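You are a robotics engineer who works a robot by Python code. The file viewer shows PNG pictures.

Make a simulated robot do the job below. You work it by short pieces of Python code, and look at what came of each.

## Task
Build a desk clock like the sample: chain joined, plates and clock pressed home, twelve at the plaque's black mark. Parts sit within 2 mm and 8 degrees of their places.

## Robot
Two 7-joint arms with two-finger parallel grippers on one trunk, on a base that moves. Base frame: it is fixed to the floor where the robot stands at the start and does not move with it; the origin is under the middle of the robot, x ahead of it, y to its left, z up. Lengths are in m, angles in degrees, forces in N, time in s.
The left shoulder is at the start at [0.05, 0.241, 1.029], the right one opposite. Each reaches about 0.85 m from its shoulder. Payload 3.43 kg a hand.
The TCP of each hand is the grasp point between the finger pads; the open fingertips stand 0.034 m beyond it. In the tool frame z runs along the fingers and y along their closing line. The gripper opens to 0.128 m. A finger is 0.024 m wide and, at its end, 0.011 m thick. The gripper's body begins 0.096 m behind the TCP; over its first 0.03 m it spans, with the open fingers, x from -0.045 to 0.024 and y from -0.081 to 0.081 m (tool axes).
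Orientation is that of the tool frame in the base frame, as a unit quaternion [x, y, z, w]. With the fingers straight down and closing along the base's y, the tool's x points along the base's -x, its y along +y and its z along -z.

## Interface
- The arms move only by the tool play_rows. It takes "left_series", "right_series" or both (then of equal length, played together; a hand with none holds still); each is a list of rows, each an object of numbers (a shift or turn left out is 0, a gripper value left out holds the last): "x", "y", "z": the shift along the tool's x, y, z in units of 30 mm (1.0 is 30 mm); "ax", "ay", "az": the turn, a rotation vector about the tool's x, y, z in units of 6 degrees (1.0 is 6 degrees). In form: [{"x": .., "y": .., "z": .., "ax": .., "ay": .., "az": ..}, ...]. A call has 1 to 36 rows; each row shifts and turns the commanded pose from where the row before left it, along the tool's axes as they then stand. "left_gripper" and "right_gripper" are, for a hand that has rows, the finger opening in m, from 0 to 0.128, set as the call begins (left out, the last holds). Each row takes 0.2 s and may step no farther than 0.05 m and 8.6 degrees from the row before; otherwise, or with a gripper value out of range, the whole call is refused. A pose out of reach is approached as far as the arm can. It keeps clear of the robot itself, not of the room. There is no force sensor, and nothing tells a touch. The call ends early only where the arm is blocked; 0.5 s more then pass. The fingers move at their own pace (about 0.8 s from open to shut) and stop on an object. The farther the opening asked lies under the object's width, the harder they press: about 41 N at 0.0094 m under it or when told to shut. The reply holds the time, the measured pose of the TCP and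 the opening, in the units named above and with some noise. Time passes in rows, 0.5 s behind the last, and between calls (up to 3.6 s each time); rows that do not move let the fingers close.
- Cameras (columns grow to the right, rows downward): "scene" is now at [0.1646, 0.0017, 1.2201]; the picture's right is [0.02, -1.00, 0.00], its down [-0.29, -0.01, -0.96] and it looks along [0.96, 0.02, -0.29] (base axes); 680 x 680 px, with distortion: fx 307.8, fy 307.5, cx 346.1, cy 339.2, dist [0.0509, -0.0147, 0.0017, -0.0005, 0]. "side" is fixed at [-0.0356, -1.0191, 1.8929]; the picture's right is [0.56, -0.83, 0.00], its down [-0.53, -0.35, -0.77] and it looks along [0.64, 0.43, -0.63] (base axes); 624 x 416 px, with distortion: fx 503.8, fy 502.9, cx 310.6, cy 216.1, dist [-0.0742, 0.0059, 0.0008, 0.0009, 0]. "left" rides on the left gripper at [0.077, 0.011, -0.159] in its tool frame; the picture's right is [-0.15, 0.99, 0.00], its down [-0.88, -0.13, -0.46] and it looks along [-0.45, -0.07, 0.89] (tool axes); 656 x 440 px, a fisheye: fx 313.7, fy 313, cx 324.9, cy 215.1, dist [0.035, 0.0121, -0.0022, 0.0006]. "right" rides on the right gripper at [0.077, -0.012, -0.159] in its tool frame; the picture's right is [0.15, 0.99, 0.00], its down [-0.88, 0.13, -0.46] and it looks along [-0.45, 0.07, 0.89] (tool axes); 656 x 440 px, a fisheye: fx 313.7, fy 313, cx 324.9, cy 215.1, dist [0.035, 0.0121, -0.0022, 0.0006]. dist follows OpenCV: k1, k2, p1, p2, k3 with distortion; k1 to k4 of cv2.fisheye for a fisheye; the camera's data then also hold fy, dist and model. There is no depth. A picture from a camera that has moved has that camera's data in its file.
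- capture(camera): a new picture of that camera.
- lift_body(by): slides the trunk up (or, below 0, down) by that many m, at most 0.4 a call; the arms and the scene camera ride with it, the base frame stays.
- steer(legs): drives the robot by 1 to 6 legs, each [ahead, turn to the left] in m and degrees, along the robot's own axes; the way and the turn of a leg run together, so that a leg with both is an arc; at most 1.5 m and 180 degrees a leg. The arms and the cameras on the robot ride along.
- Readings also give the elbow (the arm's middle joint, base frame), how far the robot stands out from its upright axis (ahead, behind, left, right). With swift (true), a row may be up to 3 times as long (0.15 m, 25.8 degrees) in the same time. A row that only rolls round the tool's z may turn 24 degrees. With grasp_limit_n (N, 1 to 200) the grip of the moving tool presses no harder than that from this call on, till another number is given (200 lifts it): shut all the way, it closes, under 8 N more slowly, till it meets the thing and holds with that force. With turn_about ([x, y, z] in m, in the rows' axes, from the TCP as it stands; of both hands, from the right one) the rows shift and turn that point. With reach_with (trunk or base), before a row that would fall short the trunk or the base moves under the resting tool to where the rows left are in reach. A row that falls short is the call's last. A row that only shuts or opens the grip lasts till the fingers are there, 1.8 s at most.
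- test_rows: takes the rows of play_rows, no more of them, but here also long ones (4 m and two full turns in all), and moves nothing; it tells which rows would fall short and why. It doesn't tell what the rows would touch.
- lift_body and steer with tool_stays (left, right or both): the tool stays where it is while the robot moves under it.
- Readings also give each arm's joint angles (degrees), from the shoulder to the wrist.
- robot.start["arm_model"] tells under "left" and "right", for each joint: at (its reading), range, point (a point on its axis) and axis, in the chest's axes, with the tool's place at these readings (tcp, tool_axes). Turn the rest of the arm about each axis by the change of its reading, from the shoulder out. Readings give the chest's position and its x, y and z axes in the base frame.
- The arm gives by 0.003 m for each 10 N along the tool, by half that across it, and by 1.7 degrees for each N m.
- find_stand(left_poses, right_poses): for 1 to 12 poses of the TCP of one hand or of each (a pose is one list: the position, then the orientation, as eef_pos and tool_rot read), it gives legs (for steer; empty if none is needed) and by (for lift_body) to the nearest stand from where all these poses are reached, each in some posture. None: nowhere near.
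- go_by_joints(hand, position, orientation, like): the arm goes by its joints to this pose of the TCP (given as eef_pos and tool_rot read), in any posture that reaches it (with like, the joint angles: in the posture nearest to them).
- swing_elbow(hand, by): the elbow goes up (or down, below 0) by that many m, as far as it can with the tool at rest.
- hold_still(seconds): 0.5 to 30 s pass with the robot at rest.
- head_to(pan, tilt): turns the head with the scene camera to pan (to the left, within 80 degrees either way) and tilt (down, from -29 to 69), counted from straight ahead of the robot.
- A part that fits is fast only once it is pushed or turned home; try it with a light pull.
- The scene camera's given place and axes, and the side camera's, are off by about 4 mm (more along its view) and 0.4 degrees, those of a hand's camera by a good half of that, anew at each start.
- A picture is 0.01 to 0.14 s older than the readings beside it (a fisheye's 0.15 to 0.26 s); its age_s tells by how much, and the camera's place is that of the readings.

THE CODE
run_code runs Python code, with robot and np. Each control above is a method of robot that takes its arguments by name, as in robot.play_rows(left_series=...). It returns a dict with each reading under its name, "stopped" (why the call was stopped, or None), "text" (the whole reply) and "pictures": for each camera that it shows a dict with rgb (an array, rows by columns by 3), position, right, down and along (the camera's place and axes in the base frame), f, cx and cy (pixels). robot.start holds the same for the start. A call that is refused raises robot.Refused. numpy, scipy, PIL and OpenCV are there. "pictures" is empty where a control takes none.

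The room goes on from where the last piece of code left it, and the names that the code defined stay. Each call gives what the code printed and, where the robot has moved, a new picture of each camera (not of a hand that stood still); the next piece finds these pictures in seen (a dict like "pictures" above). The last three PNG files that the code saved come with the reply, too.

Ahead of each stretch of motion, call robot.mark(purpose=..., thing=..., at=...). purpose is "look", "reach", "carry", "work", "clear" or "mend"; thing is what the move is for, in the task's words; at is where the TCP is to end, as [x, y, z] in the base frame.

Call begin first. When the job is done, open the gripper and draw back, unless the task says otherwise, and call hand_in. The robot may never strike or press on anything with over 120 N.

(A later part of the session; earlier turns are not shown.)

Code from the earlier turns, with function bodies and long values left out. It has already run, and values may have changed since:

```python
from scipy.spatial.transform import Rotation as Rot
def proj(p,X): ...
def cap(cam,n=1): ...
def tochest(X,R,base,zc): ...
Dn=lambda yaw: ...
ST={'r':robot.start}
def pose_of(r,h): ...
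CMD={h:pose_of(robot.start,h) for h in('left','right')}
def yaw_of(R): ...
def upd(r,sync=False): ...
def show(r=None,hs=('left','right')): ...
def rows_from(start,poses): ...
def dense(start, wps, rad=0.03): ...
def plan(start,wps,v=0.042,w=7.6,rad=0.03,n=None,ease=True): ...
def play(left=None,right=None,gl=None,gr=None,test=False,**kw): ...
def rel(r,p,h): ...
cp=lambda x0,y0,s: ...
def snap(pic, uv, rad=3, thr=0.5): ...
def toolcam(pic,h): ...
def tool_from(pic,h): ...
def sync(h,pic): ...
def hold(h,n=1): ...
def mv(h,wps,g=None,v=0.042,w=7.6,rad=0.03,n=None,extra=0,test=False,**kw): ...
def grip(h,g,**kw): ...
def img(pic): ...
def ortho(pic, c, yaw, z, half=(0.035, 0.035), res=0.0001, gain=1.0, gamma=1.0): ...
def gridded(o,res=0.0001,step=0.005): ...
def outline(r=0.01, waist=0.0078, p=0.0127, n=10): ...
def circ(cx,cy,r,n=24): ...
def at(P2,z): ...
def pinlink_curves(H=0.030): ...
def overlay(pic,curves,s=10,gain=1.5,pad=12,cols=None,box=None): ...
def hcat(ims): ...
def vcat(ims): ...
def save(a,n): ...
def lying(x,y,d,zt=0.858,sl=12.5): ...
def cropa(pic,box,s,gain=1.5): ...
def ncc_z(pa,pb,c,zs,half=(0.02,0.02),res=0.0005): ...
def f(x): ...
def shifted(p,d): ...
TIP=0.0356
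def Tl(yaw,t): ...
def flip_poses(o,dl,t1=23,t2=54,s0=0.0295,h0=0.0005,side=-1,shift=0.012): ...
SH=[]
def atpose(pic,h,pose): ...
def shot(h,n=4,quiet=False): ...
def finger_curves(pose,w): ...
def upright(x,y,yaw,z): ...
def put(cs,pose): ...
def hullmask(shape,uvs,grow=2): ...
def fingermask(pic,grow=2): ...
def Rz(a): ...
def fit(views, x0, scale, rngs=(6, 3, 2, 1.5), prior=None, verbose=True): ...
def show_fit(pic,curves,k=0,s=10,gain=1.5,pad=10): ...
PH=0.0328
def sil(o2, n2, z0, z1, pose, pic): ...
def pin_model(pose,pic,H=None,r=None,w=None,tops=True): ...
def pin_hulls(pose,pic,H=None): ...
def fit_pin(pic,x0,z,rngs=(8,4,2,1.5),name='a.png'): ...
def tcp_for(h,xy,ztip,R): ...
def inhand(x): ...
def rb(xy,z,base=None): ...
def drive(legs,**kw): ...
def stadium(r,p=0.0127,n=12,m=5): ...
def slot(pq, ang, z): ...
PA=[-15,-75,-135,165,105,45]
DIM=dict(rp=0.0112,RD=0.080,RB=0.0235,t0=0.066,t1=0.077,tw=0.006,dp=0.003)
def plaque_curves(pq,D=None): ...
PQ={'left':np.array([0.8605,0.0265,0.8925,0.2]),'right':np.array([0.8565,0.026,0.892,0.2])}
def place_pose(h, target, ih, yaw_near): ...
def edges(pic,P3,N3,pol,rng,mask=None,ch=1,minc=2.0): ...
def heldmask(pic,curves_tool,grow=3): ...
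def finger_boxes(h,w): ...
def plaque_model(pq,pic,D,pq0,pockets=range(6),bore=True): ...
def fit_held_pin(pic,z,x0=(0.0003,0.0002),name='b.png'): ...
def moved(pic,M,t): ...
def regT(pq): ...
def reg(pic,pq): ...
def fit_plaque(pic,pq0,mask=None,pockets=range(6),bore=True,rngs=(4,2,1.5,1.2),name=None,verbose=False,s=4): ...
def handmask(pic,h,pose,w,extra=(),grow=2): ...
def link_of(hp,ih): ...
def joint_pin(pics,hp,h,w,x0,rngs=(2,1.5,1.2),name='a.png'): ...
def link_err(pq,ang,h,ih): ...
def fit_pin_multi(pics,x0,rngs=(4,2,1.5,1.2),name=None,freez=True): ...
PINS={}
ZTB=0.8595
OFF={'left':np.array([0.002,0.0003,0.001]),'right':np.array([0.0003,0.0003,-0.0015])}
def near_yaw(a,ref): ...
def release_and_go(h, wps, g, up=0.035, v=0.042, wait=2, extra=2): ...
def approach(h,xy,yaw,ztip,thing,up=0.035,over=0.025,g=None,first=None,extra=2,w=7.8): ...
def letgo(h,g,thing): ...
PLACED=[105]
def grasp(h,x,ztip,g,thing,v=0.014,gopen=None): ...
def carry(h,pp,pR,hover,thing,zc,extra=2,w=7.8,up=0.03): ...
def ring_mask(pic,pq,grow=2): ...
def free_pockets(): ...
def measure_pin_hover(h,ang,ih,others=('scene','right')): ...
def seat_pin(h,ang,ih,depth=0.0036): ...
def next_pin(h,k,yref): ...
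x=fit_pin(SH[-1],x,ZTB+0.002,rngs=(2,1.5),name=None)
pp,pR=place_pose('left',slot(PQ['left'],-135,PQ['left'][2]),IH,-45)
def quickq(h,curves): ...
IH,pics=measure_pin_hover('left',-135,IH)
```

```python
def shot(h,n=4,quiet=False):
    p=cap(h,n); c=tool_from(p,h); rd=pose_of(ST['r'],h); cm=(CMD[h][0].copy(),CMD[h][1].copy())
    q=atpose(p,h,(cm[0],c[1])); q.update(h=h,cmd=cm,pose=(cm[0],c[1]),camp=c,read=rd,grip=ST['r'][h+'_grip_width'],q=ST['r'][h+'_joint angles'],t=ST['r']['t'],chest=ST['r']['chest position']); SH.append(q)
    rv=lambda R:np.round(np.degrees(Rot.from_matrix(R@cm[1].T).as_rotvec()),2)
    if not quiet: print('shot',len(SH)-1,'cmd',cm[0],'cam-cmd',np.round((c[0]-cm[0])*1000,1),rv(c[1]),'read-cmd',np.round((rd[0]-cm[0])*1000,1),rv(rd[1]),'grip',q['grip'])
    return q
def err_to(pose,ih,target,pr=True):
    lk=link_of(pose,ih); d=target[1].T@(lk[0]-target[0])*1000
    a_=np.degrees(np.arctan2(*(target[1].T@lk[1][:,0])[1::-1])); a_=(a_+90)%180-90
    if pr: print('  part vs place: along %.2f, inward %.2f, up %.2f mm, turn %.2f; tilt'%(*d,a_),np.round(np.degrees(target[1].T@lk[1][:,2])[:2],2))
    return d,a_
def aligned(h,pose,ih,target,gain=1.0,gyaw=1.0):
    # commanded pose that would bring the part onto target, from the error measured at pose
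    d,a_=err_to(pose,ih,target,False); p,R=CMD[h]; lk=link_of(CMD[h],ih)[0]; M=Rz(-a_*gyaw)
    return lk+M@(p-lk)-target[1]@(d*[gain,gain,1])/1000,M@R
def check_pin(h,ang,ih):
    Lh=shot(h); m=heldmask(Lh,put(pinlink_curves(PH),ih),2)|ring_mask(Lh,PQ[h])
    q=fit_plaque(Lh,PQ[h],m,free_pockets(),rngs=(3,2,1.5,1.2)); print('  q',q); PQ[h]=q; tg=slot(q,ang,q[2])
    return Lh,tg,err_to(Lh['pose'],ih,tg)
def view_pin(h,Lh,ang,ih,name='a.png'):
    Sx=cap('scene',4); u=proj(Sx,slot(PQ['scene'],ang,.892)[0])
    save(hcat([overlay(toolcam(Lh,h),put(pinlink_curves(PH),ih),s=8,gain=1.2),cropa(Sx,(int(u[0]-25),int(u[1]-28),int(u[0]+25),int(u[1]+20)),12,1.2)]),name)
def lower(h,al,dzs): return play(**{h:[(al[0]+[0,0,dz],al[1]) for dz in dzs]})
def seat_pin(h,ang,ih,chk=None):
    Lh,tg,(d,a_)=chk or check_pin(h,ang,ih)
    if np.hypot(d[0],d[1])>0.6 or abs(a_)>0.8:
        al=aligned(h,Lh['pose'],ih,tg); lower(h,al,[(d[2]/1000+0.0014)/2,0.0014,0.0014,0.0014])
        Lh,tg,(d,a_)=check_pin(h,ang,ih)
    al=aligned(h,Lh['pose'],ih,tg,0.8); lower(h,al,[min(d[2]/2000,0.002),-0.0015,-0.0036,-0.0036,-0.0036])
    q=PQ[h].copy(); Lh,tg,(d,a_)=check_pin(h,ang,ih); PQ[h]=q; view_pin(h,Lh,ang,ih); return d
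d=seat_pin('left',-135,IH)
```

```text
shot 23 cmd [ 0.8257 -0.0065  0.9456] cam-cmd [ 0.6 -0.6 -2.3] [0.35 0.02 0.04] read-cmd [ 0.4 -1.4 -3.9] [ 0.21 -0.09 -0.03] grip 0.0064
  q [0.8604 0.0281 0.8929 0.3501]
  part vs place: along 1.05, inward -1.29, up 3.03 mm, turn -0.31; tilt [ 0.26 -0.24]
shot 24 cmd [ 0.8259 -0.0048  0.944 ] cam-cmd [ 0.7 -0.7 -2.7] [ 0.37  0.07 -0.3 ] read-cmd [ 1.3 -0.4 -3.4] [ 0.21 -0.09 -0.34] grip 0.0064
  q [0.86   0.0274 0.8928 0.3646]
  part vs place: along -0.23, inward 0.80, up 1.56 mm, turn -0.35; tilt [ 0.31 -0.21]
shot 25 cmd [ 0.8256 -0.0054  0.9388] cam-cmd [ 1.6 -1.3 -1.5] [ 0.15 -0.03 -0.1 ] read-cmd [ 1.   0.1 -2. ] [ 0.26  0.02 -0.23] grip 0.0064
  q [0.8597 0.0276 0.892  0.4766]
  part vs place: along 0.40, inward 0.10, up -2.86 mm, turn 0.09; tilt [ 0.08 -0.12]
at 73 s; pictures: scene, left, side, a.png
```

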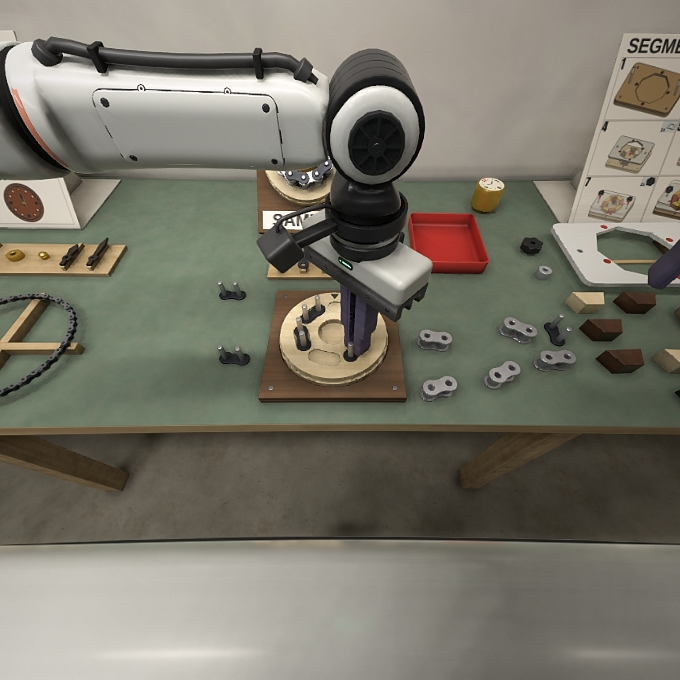

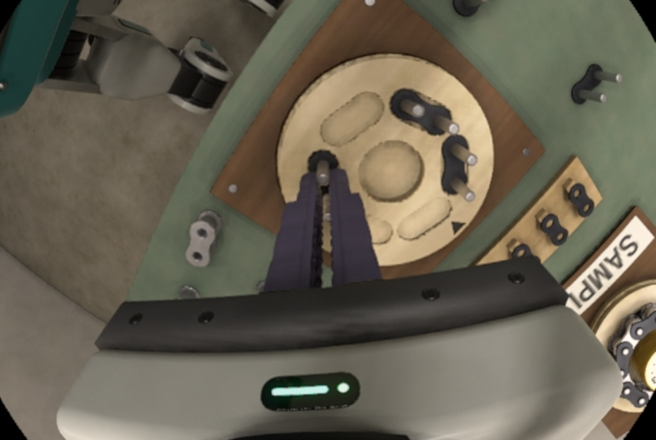

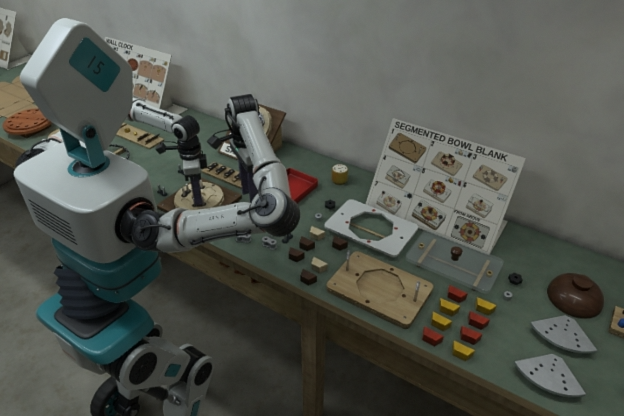

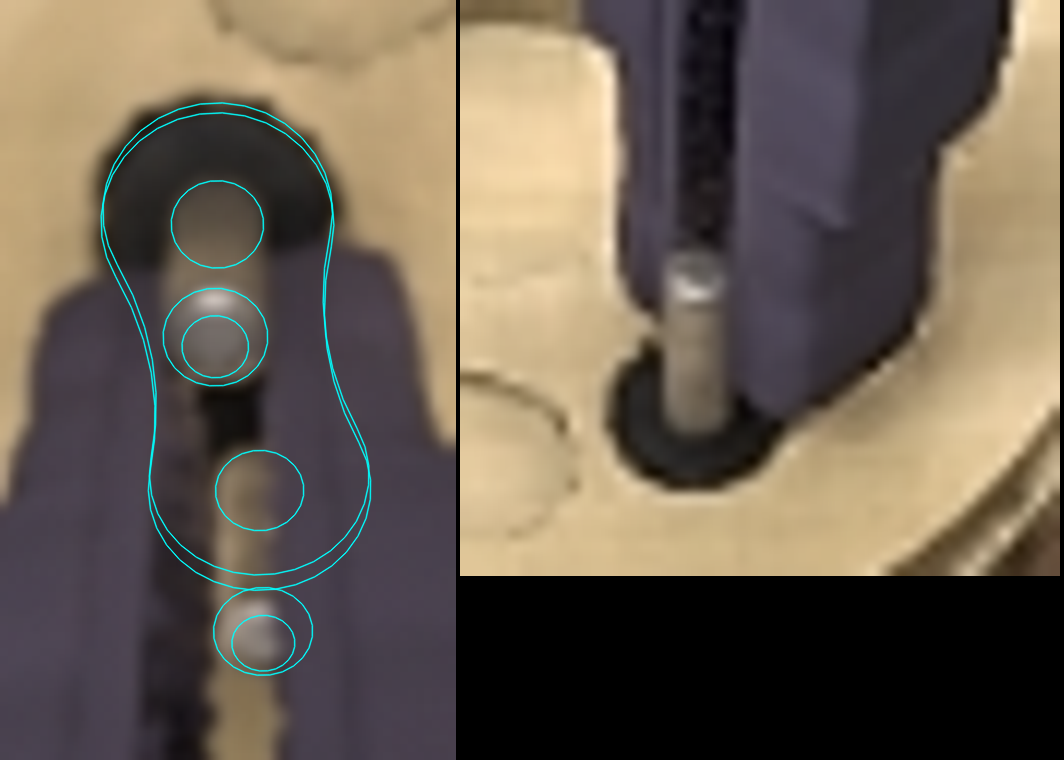

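```python
PLACED.append(-135)
letgo('left',0.024,'pin link')
OFF['left']=np.array([0.001,-0.0003,0.001])
x=next_pin('left','D',-95)
```

```text
shot 26 cmd [0.8289 0.1763 0.9369] cam-cmd [ 1.3 -1.8 -3. ] [-0.01  0.29 -0.02] read-cmd [ 2.5  0.9 -3. ] [ 0.09  0.24 -0.01] grip 0.0241
fit [  0.8288   0.1749 -96.0563] n 59 medres 0.18 sd [0.0001 0.0001 0.2943]
at 76 s; pictures: scene, left, side, c.png
```

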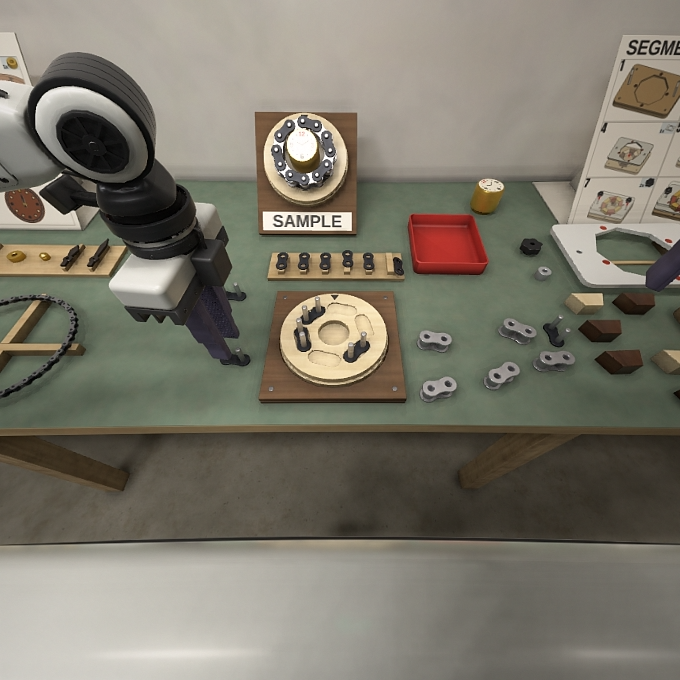

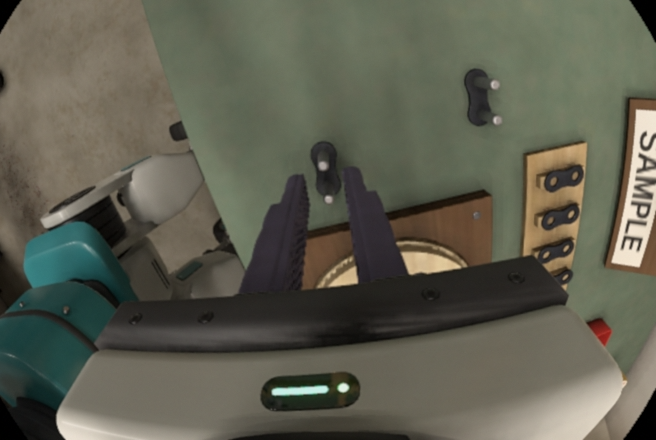

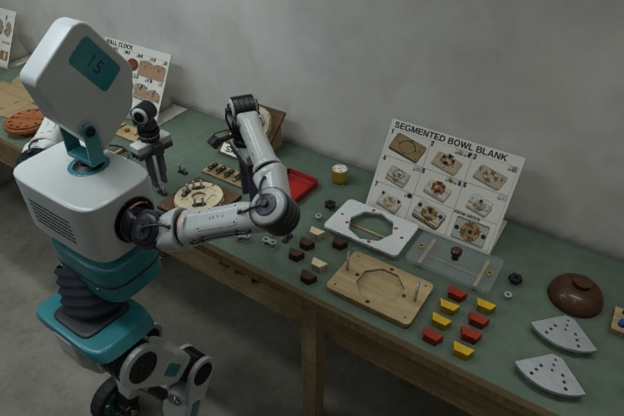

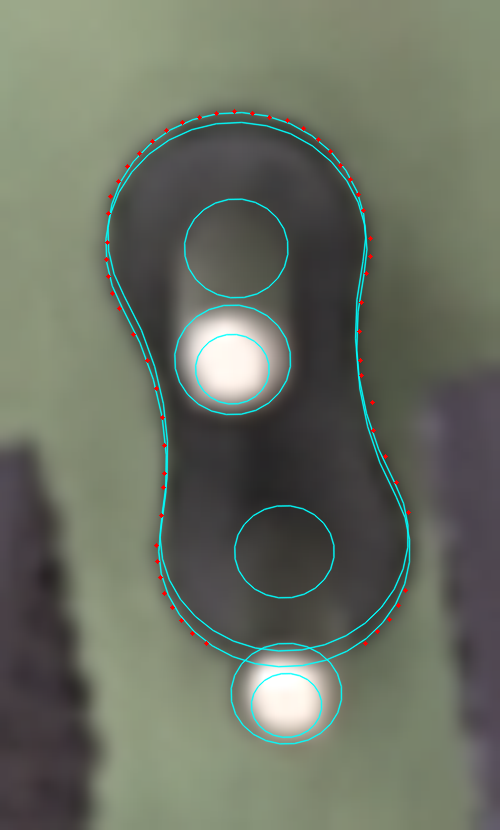

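```python
def measure_pin_hover(h,ang,ih,others=('scene','right')):
    Lh=shot(h); m=heldmask(Lh,put(pinlink_curves(PH),ih),2)|ring_mask(Lh,PQ[h])
    q=fit_plaque(Lh,PQ[h],m,free_pockets(),name='a.png',verbose=True); M,t=regT(q); hp=(M@Lh['pose'][0]+t,M@Lh['pose'][1]); pics=[reg(Lh,q)]
    for o_ in others:
        p=cap('scene',6) if o_=='scene' else shot(o_,6,True); q0=PQ[o_]; pr=reg(p,q0)
        m=handmask(pr,h,hp,0.0064,[np.vstack(put(pinlink_curves(PH),link_of(hp,ih)))],3)|ring_mask(p,q0)
        qq=fit_plaque(p,q0,m,free_pockets(),verbose=True); pics.append(reg(p,qq))
    xi=joint_pin(pics,hp,h,0.0064,ih[0],rngs=(3,2,1.5,1.2),name='b.png'); ih=inhand(list(xi)+[0]); PQ[h]=q; tg=slot(q,ang,q[2])
    return ih,(Lh,tg,err_to(Lh['pose'],ih,tg))
grasp('left',x,ZTB+0.001+0.013,0.002,'pin link')
IH=inhand([-0.0005,0.0002,TIP+0.0133,0])
PQ['left']=np.array([0.8597,0.0274,0.8925,0.1])
pp,pR=place_pose('left',slot(PQ['left'],165,PQ['left'][2]),IH,-105)
carry('left',pp,pR,0.005,'pin link into its pocket',pp[2]+0.055)
IH,chk=measure_pin_hover('left',165,IH)
```

```text
grip 0.0061
shot 27 cmd [0.8138 0.0401 0.9464] cam-cmd [ 1.   0.6 -2.6] [-0.02  0.41  0.23] read-cmd [ 2.4  0.9 -4.1] [-0.05  0.25  0.36] grip 0.0061
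fit [0.858  0.0252 0.8925 0.4107] n 198 medres 0.18 sd [0.0001 0.0001 0.0001 0.0704]
fit [0.8592 0.027  0.8911 0.2612] n 166 medres 0.13 sd [0.0001 0.0001 0.0002 0.1376]
fit [0.8605 0.0278 0.8911 0.2774] n 207 medres 0.11 sd [0.0001 0.0001 0.0002 0.0784]
fit [-0.0015 -0.0002  0.0481] n 85 medres 0.17 sd [0.0001 0.0001 0.0002]
  part vs place: along -1.69, inward 0.35, up 5.79 mm, turn -0.08; tilt [-0.13  0.39]
at 80 s; pictures: scene, left, side, a.png, b.png
```

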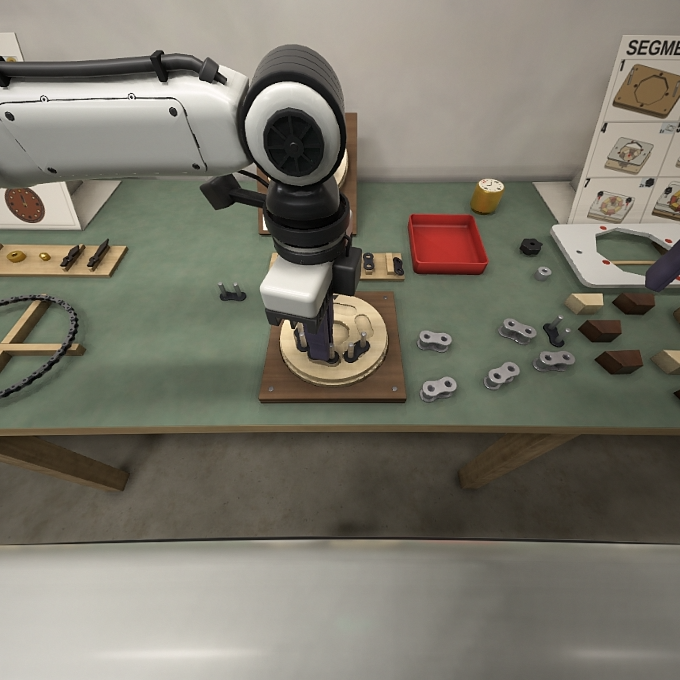

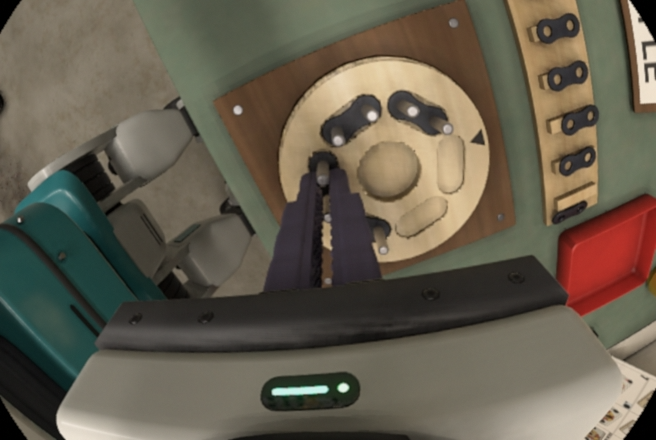

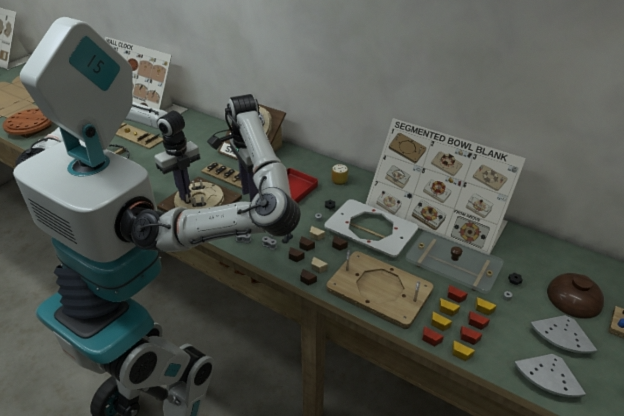

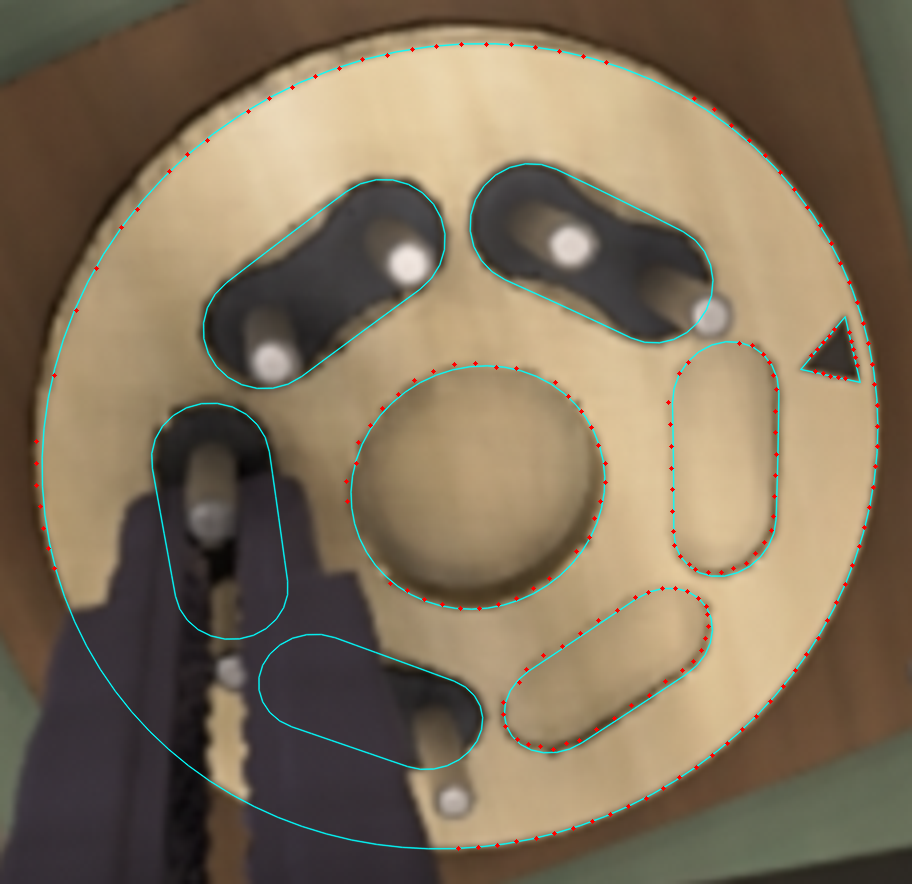

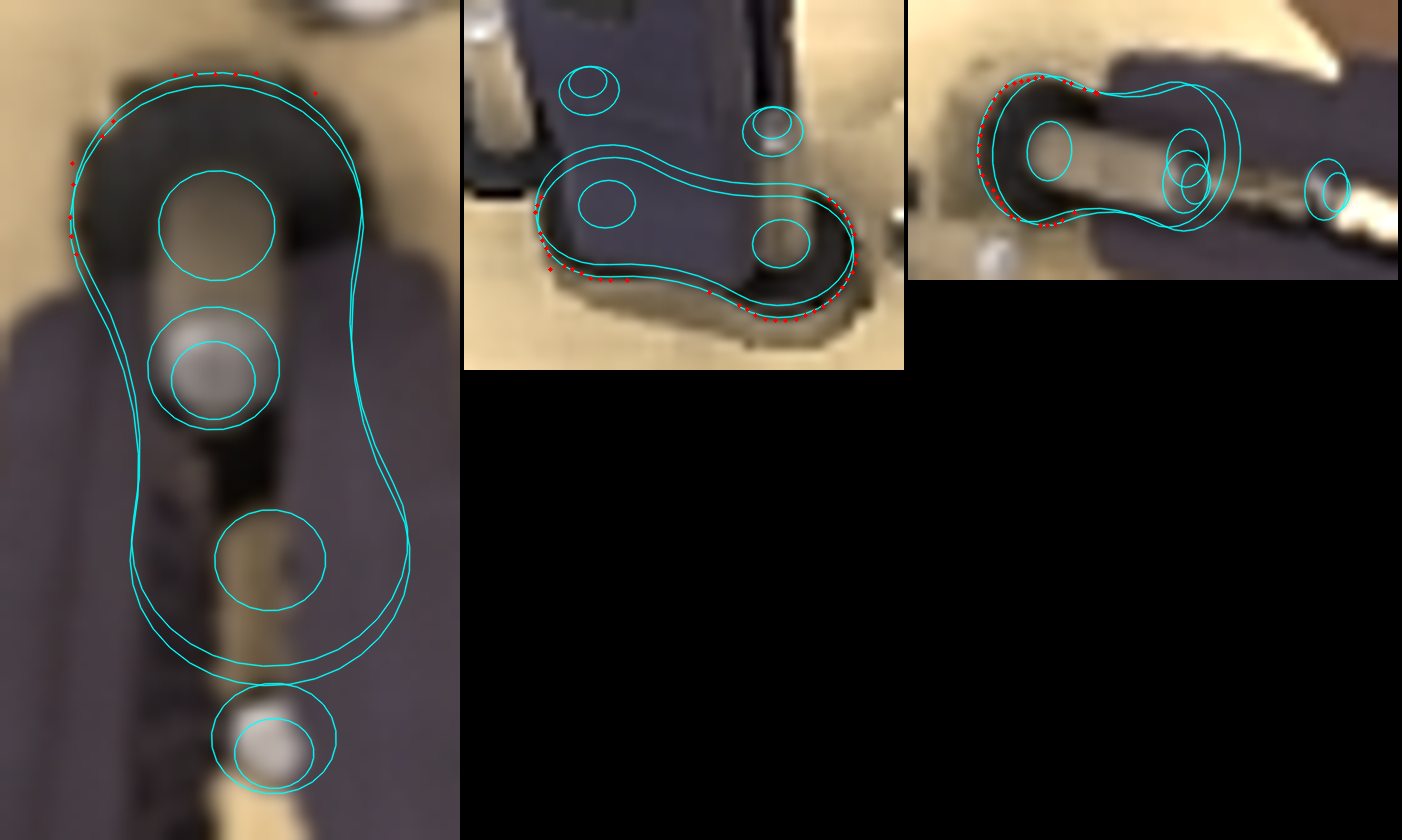

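```python
d=seat_pin('left',165,IH,chk)
```

```text
shot 29 cmd [0.8131 0.0386 0.942 ] cam-cmd [ 2.8 -1.6 -2.7] [0.04 0.38 0.13] read-cmd [ 2.6  1.1 -5.1] [-0.05  0.25  0.28] grip 0.0063
  q [0.858  0.0261 0.8928 0.3871]
  part vs place: along 0.78, inward 0.23, up 1.07 mm, turn -0.08; tilt [-0.06  0.38]
shot 30 cmd [0.813  0.0392 0.9373] cam-cmd [-0.6 -0.3 -1.6] [-0.08  0.42  0.09] read-cmd [ 3.9  1.8 -3.4] [-0.05  0.25  0.2 ] grip 0.0063
  q [0.8579 0.0257 0.8926 0.5493]
  part vs place: along -0.30, inward -0.01, up -3.32 mm, turn -0.20; tilt [-0.18  0.39]
at 82 s; pictures: scene, left, side, a.png
```

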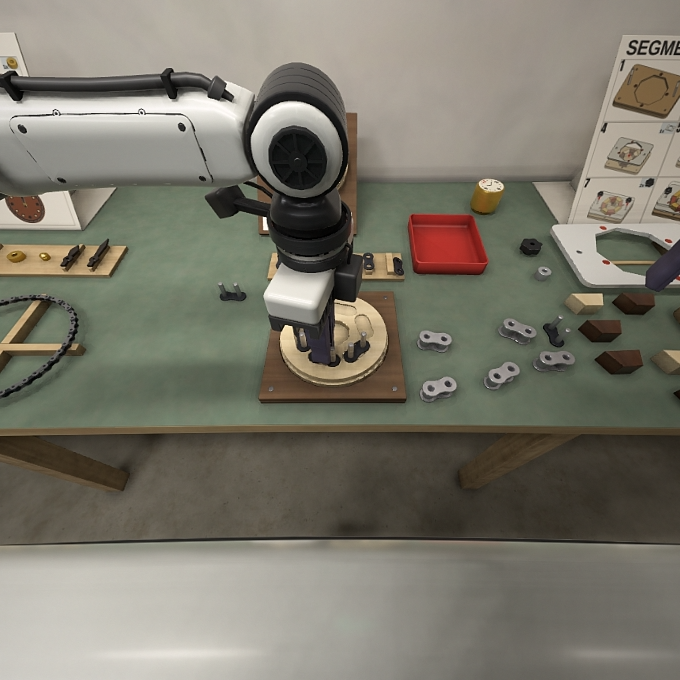

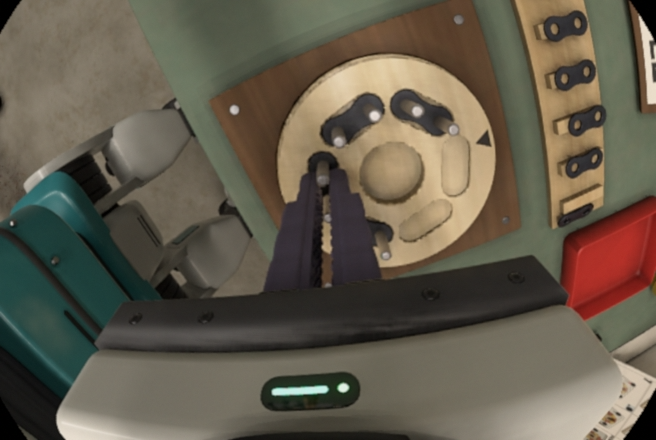

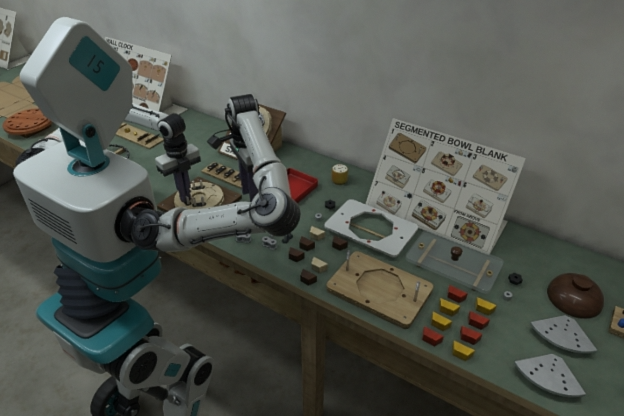

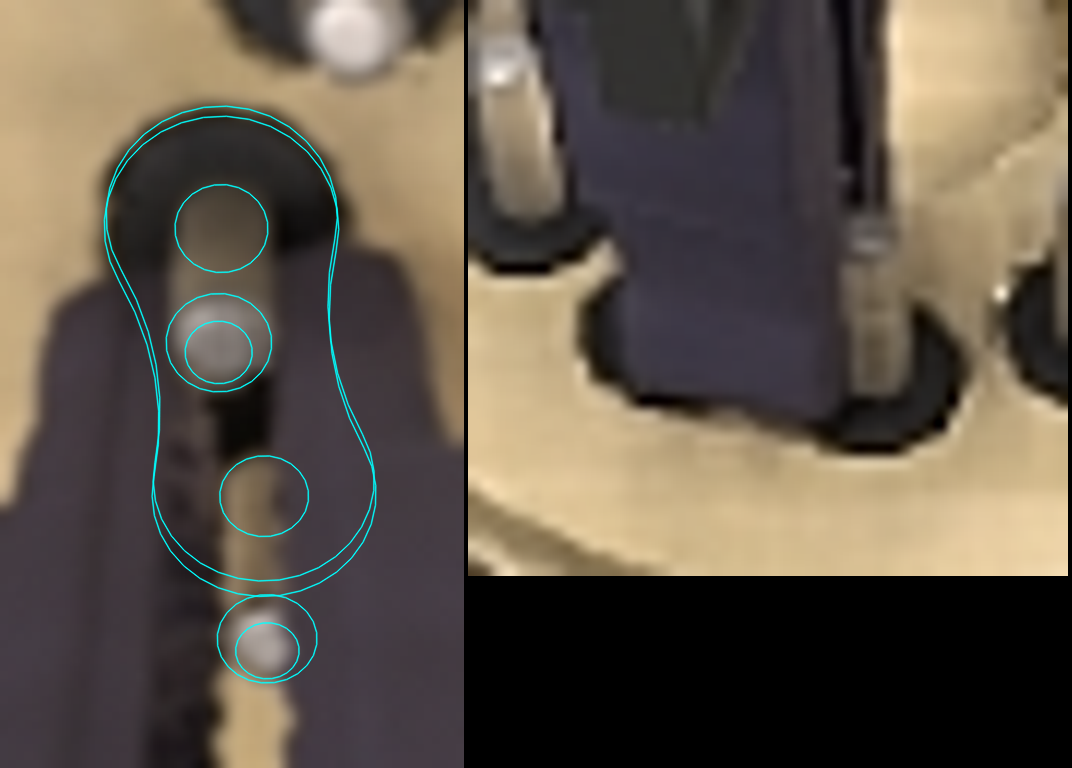

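```python
PLACED.append(165)
def cgain(e): return max(0.68,(e-0.78)/max(e,1e-6))
def seat_pin(h,ang,ih,chk=None):
    Lh,tg,(d,a_)=chk or check_pin(h,ang,ih)
    if np.hypot(d[0],d[1])>0.6 or abs(a_)>0.8:
        al=aligned(h,Lh['pose'],ih,tg,cgain(np.hypot(*d[:2]))); lower(h,al,[(d[2]/1000+0.0016)/2,0.0016,0.0016,0.0016])
        Lh,tg,(d,a_)=check_pin(h,ang,ih)
    al=aligned(h,Lh['pose'],ih,tg,0.65); lower(h,al,[min(d[2]/2000,0.002),-0.0015,-0.0038,-0.0038,-0.0038])
    q=PQ[h].copy(); Lh,tg,(d,a_)=check_pin(h,ang,ih); PQ[h]=q; view_pin(h,Lh,ang,ih); return d
letgo('left',0.024,'pin link')
OFF['left']=np.array([0.0005,-0.0012,0.001])
x=next_pin('left','C',-95)
```

```text
shot 31 cmd [0.9594 0.2068 0.9369] cam-cmd [ 1.6 -1.  -2.3] [-0.21  0.13 -0.2 ] read-cmd [ 2.9 -0.3 -2.1] [-0.08  0.08 -0.22] grip 0.0242
fit [  0.958    0.206  -91.3081] n 63 medres 0.15 sd [0.0001 0.0001 0.255 ]
at 85 s; pictures: scene, left, side, c.png
```

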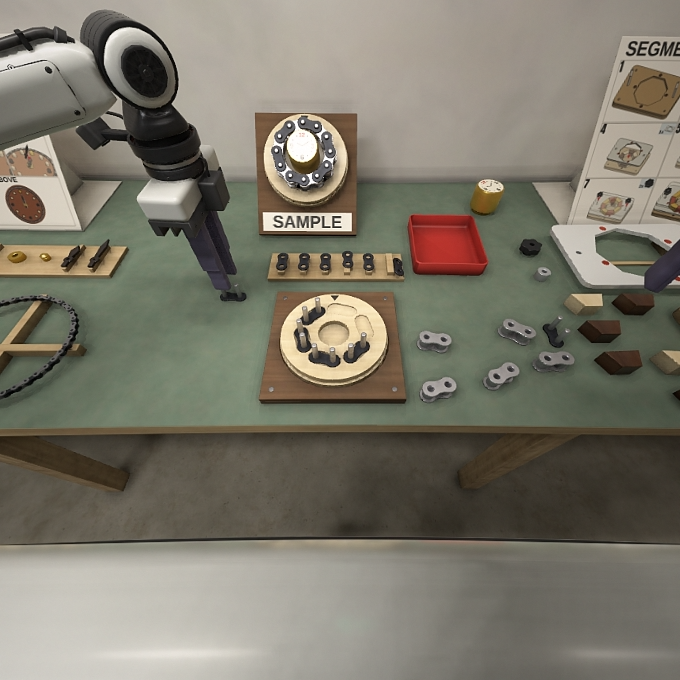

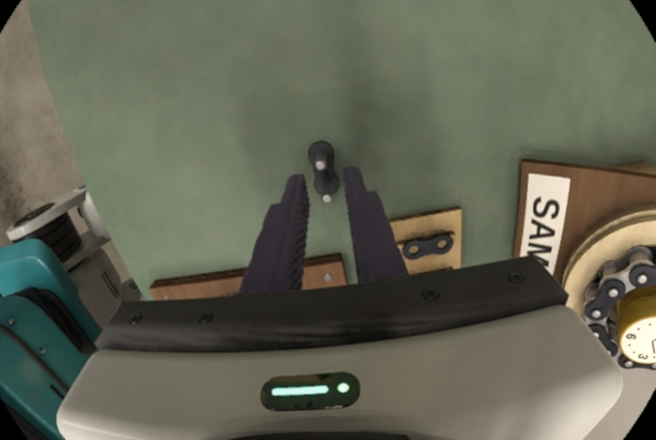

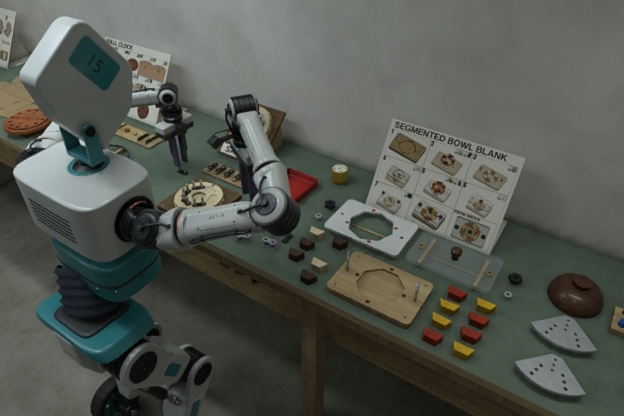

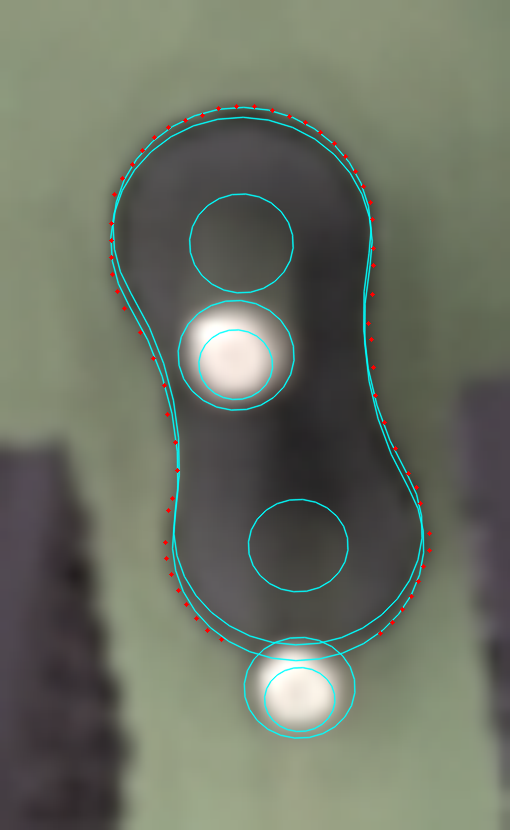

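```python
grasp('left',x,ZTB+0.001+0.013,0.002,'pin link')
IH=inhand([-0.001,0.0,TIP+0.013,0])
PQ['left']=np.array([0.8582,0.0258,0.8925,0.3])
pp,pR=place_pose('left',slot(PQ['left'],-15,PQ['left'][2]),IH,-105)
carry('left',pp,pR,0.005,'pin link into its pocket',pp[2]+0.055)
IH,chk=measure_pin_hover('left',-15,IH)
```

```text
grip 0.0064
shot 32 cmd [0.9043 0.0147 0.9461] cam-cmd [ 3.1  0.7 -3.9] [0.04 0.36 0.15] read-cmd [ 3.1  0.5 -3.4] [-0.05  0.25  0.16] grip 0.0064
fit [0.8574 0.025  0.8936 0.5632] n 128 medres 0.13 sd [0.     0.     0.0001 0.0611]
fit [ 0.859   0.0271  0.8913 -0.4556] n 165 medres 0.11 sd [0.0001 0.     0.0002 0.1767]
fit [0.8605 0.0278 0.8906 0.0527] n 159 medres 0.11 sd [0.0001 0.0001 0.0002 0.1322]
fit [-0.      0.0008  0.0484] n 98 medres 0.13 sd [0.0001 0.0001 0.0001]
  part vs place: along 1.66, inward -1.07, up 4.10 mm, turn -0.12; tilt [ 0.05 -0.36]
at 90 s; pictures: scene, left, side, a.png, b.png
```

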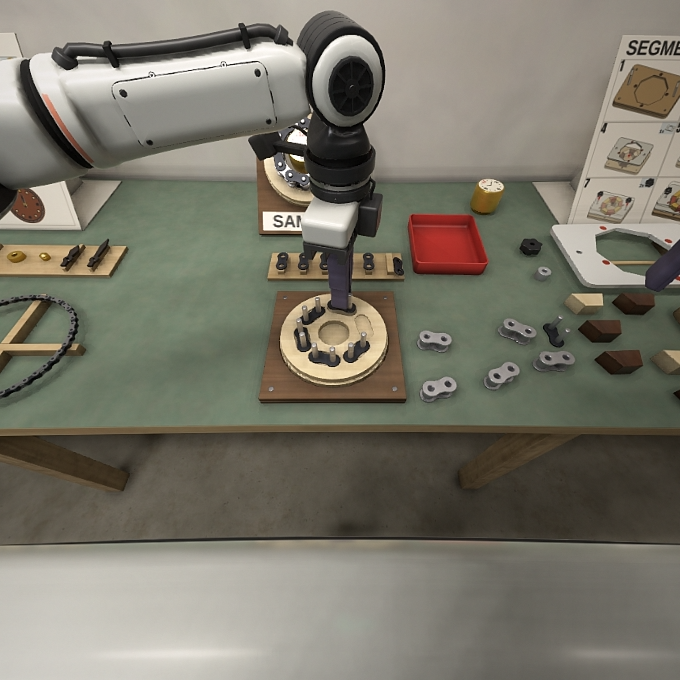

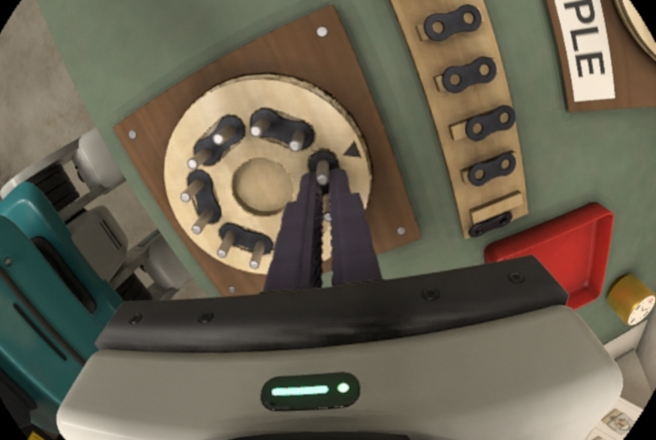

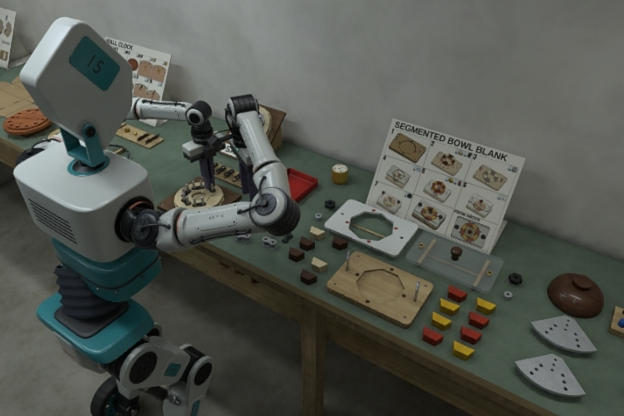

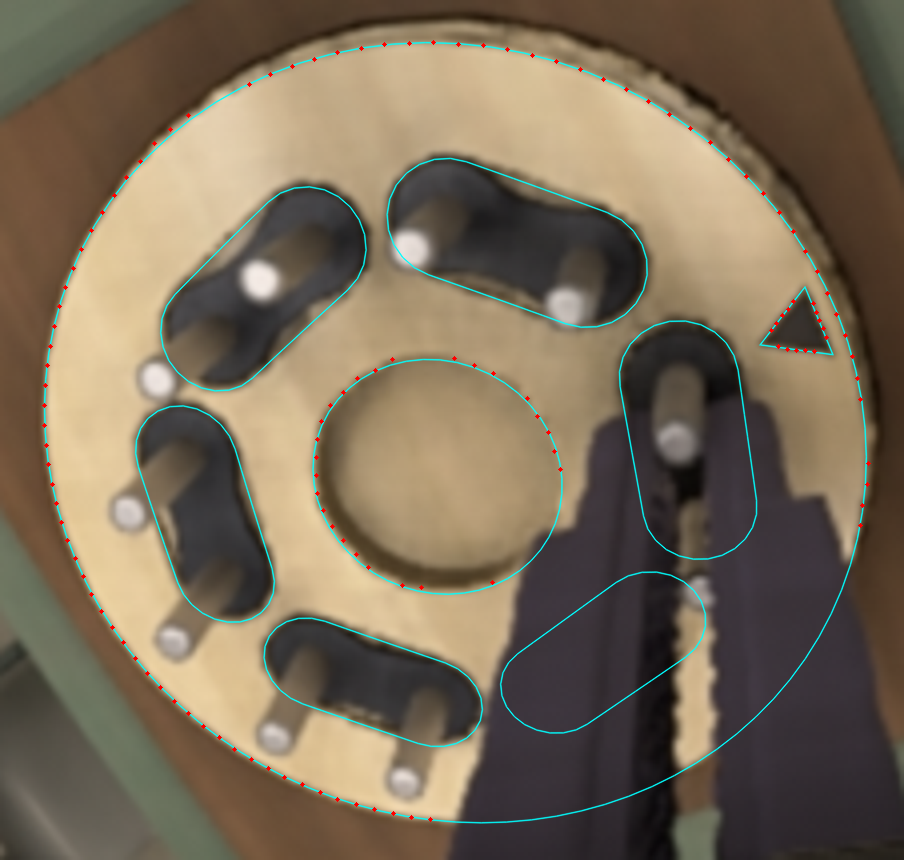

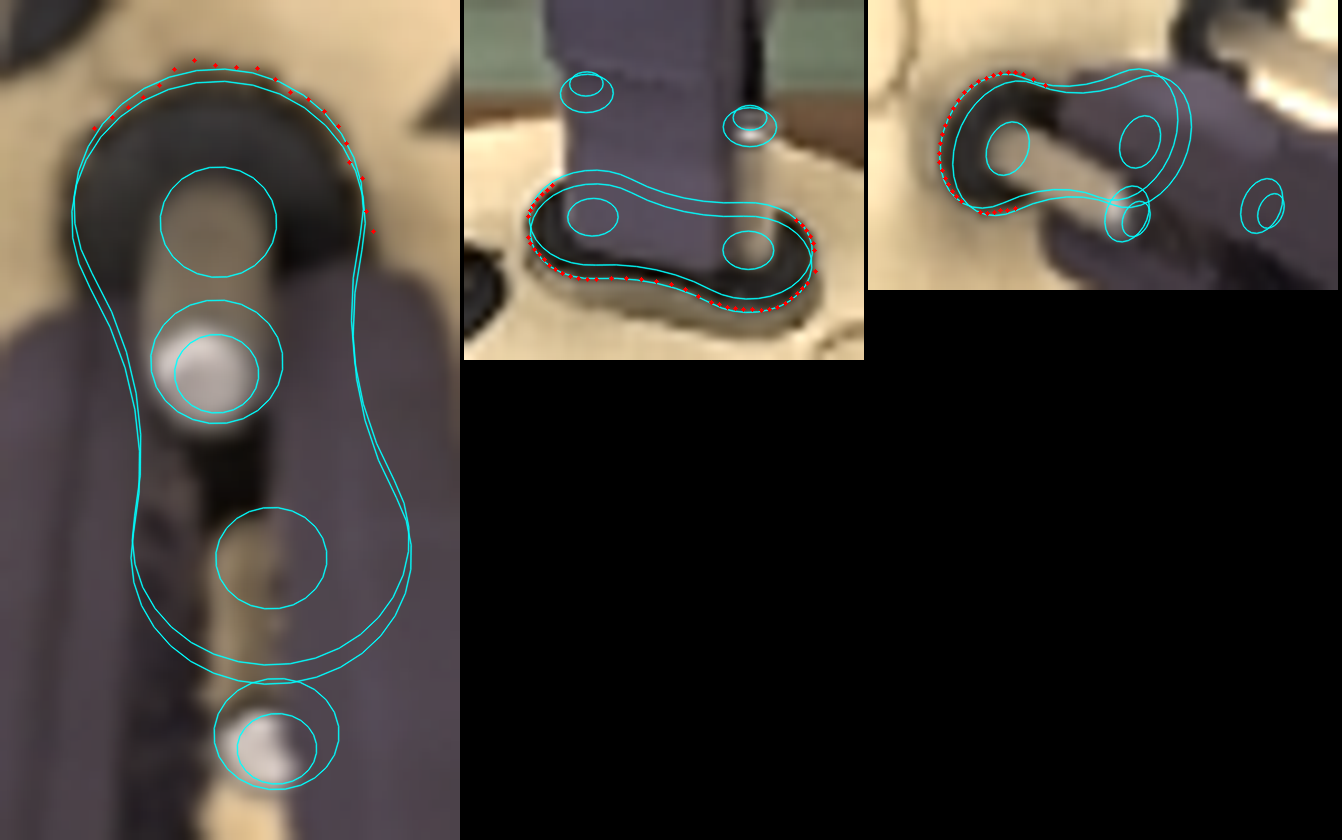

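```python
_pm=plaque_model
DIM['rr']=0.0107
def plaque_model(pq,pic,D,pq0,pockets=range(6),bore=True):
    P_,N_,po=_pm(pq,pic,D,pq0,pockets,bore); Ps=[P_];Ns=[N_];pos=[po]
    if D.get('rims',True):
      for k in range(6):
        if k in pockets: continue
        o2,n2=stadium(D['rr'],n=10,m=0); ps=slot(pq,PA[k],pq[2]); Ps.append(at(o2,0)@ps[1].T+ps[0]);Ns.append(at(n2,0)@ps[1].T);pos.append(np.ones(len(o2)))
    return np.vstack(Ps),np.vstack(Ns),np.concatenate(pos)
def ring_mask(pic,pq,grow=2):
    uv=[]
    for a_ in PLACED: uv+=pin_hulls(slot(pq,a_,pq[2]-.003),pic)
    return hullmask(pic['rgb'].shape[:2],uv,grow)
IH,chk=measure_pin_hover('left',-15,inhand([-0.0008,0.0001,0.0486,0]))
```

```text
shot 34 cmd [0.9043 0.0147 0.9461] cam-cmd [ 3.1  0.7 -3.9] [0.04 0.36 0.15] read-cmd [ 3.1  0.5 -3.4] [-0.05  0.25  0.16] grip 0.0064
fit [0.8574 0.0252 0.8932 0.274 ] n 187 medres 0.27 sd [0.0001 0.0001 0.0002 0.0994]
fit [0.8589 0.027  0.8913 0.1803] n 217 medres 0.13 sd [0.0001 0.     0.0002 0.0924]
fit [0.8605 0.0278 0.8905 0.1699] n 199 medres 0.11 sd [0.0001 0.0001 0.0002 0.0665]
fit [-0.0004  0.0007  0.0487] n 97 medres 0.15 sd [0.0001 0.0001 0.0001]
  part vs place: along 1.34, inward -1.07, up 4.21 mm, turn 0.17; tilt [ 0.05 -0.36]
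at 90 s; pictures: a.png, b.png
```

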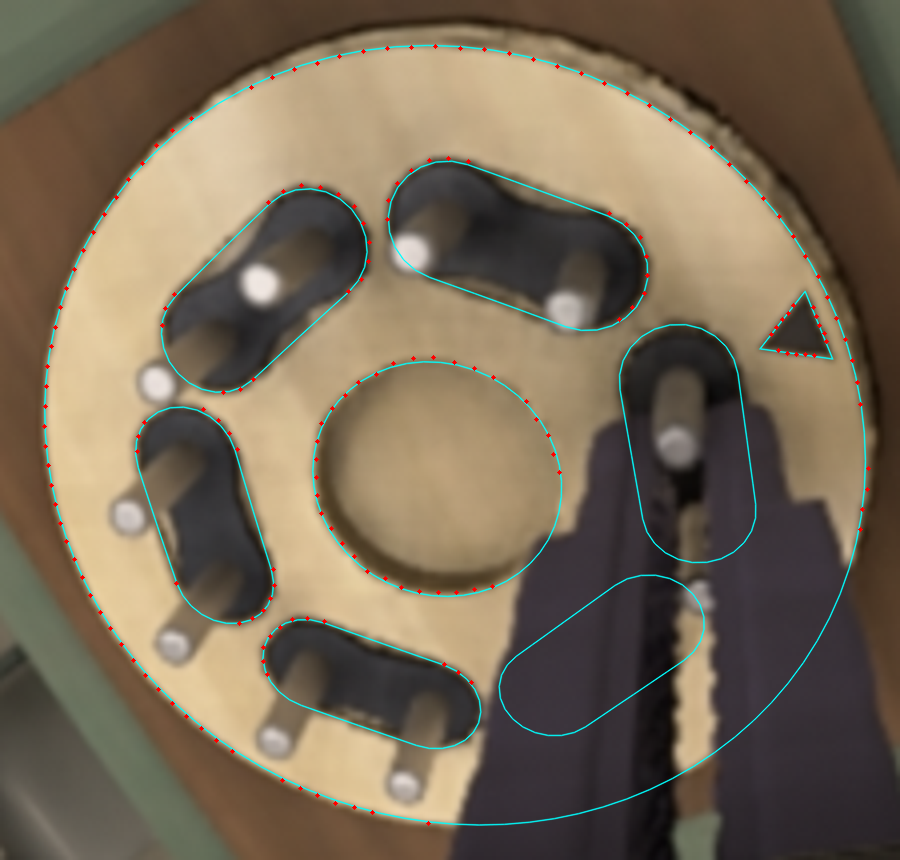

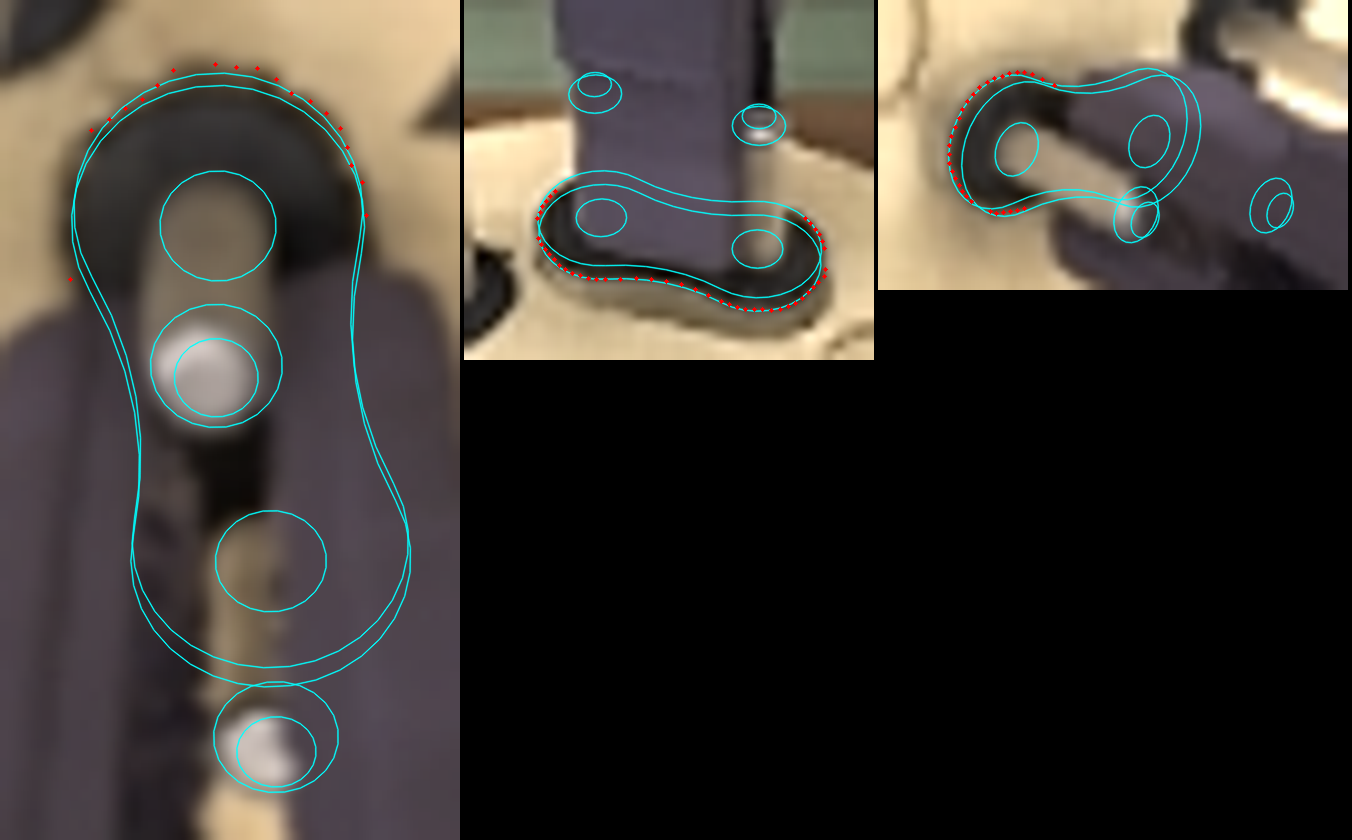

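```python
IH=inhand([-0.0005,0.00045,0.0487,0])
d=seat_pin('left',-15,IH)
```

```text
shot 36 cmd [0.9043 0.0147 0.9461] cam-cmd [ 3.1  0.7 -3.9] [0.04 0.36 0.15] read-cmd [ 3.1  0.5 -3.4] [-0.05  0.25  0.16] grip 0.0064
  q [0.8574 0.0252 0.8932 0.2824]
  part vs place: along 1.23, inward -0.81, up 4.16 mm, turn 0.16; tilt [ 0.05 -0.36]
shot 37 cmd [0.9036 0.0141 0.9435] cam-cmd [ 1.6  0.1 -3.9] [ 0.1   0.21 -0.22] read-cmd [ 1.6  1.2 -2.8] [ 0.02  0.16 -0.25] grip 0.0064
  q [0.8586 0.026  0.8926 0.2778]
  part vs place: along -0.56, inward 0.61, up 2.24 mm, turn -0.36; tilt [-0.04 -0.23]
shot 38 cmd [0.904  0.0143 0.9375] cam-cmd [ 2.1 -1.1 -2.4] [0.1  0.16 0.01] read-cmd [ 2.9  1.1 -2.3] [ 0.09  0.07 -0.2 ] grip 0.0064
  q [0.8581 0.0257 0.8918 0.3141]
  part vs place: along 0.16, inward -0.17, up -3.01 mm, turn 0.20; tilt [-0.05 -0.18]
at 92 s; pictures: scene, left, side, a.png
```

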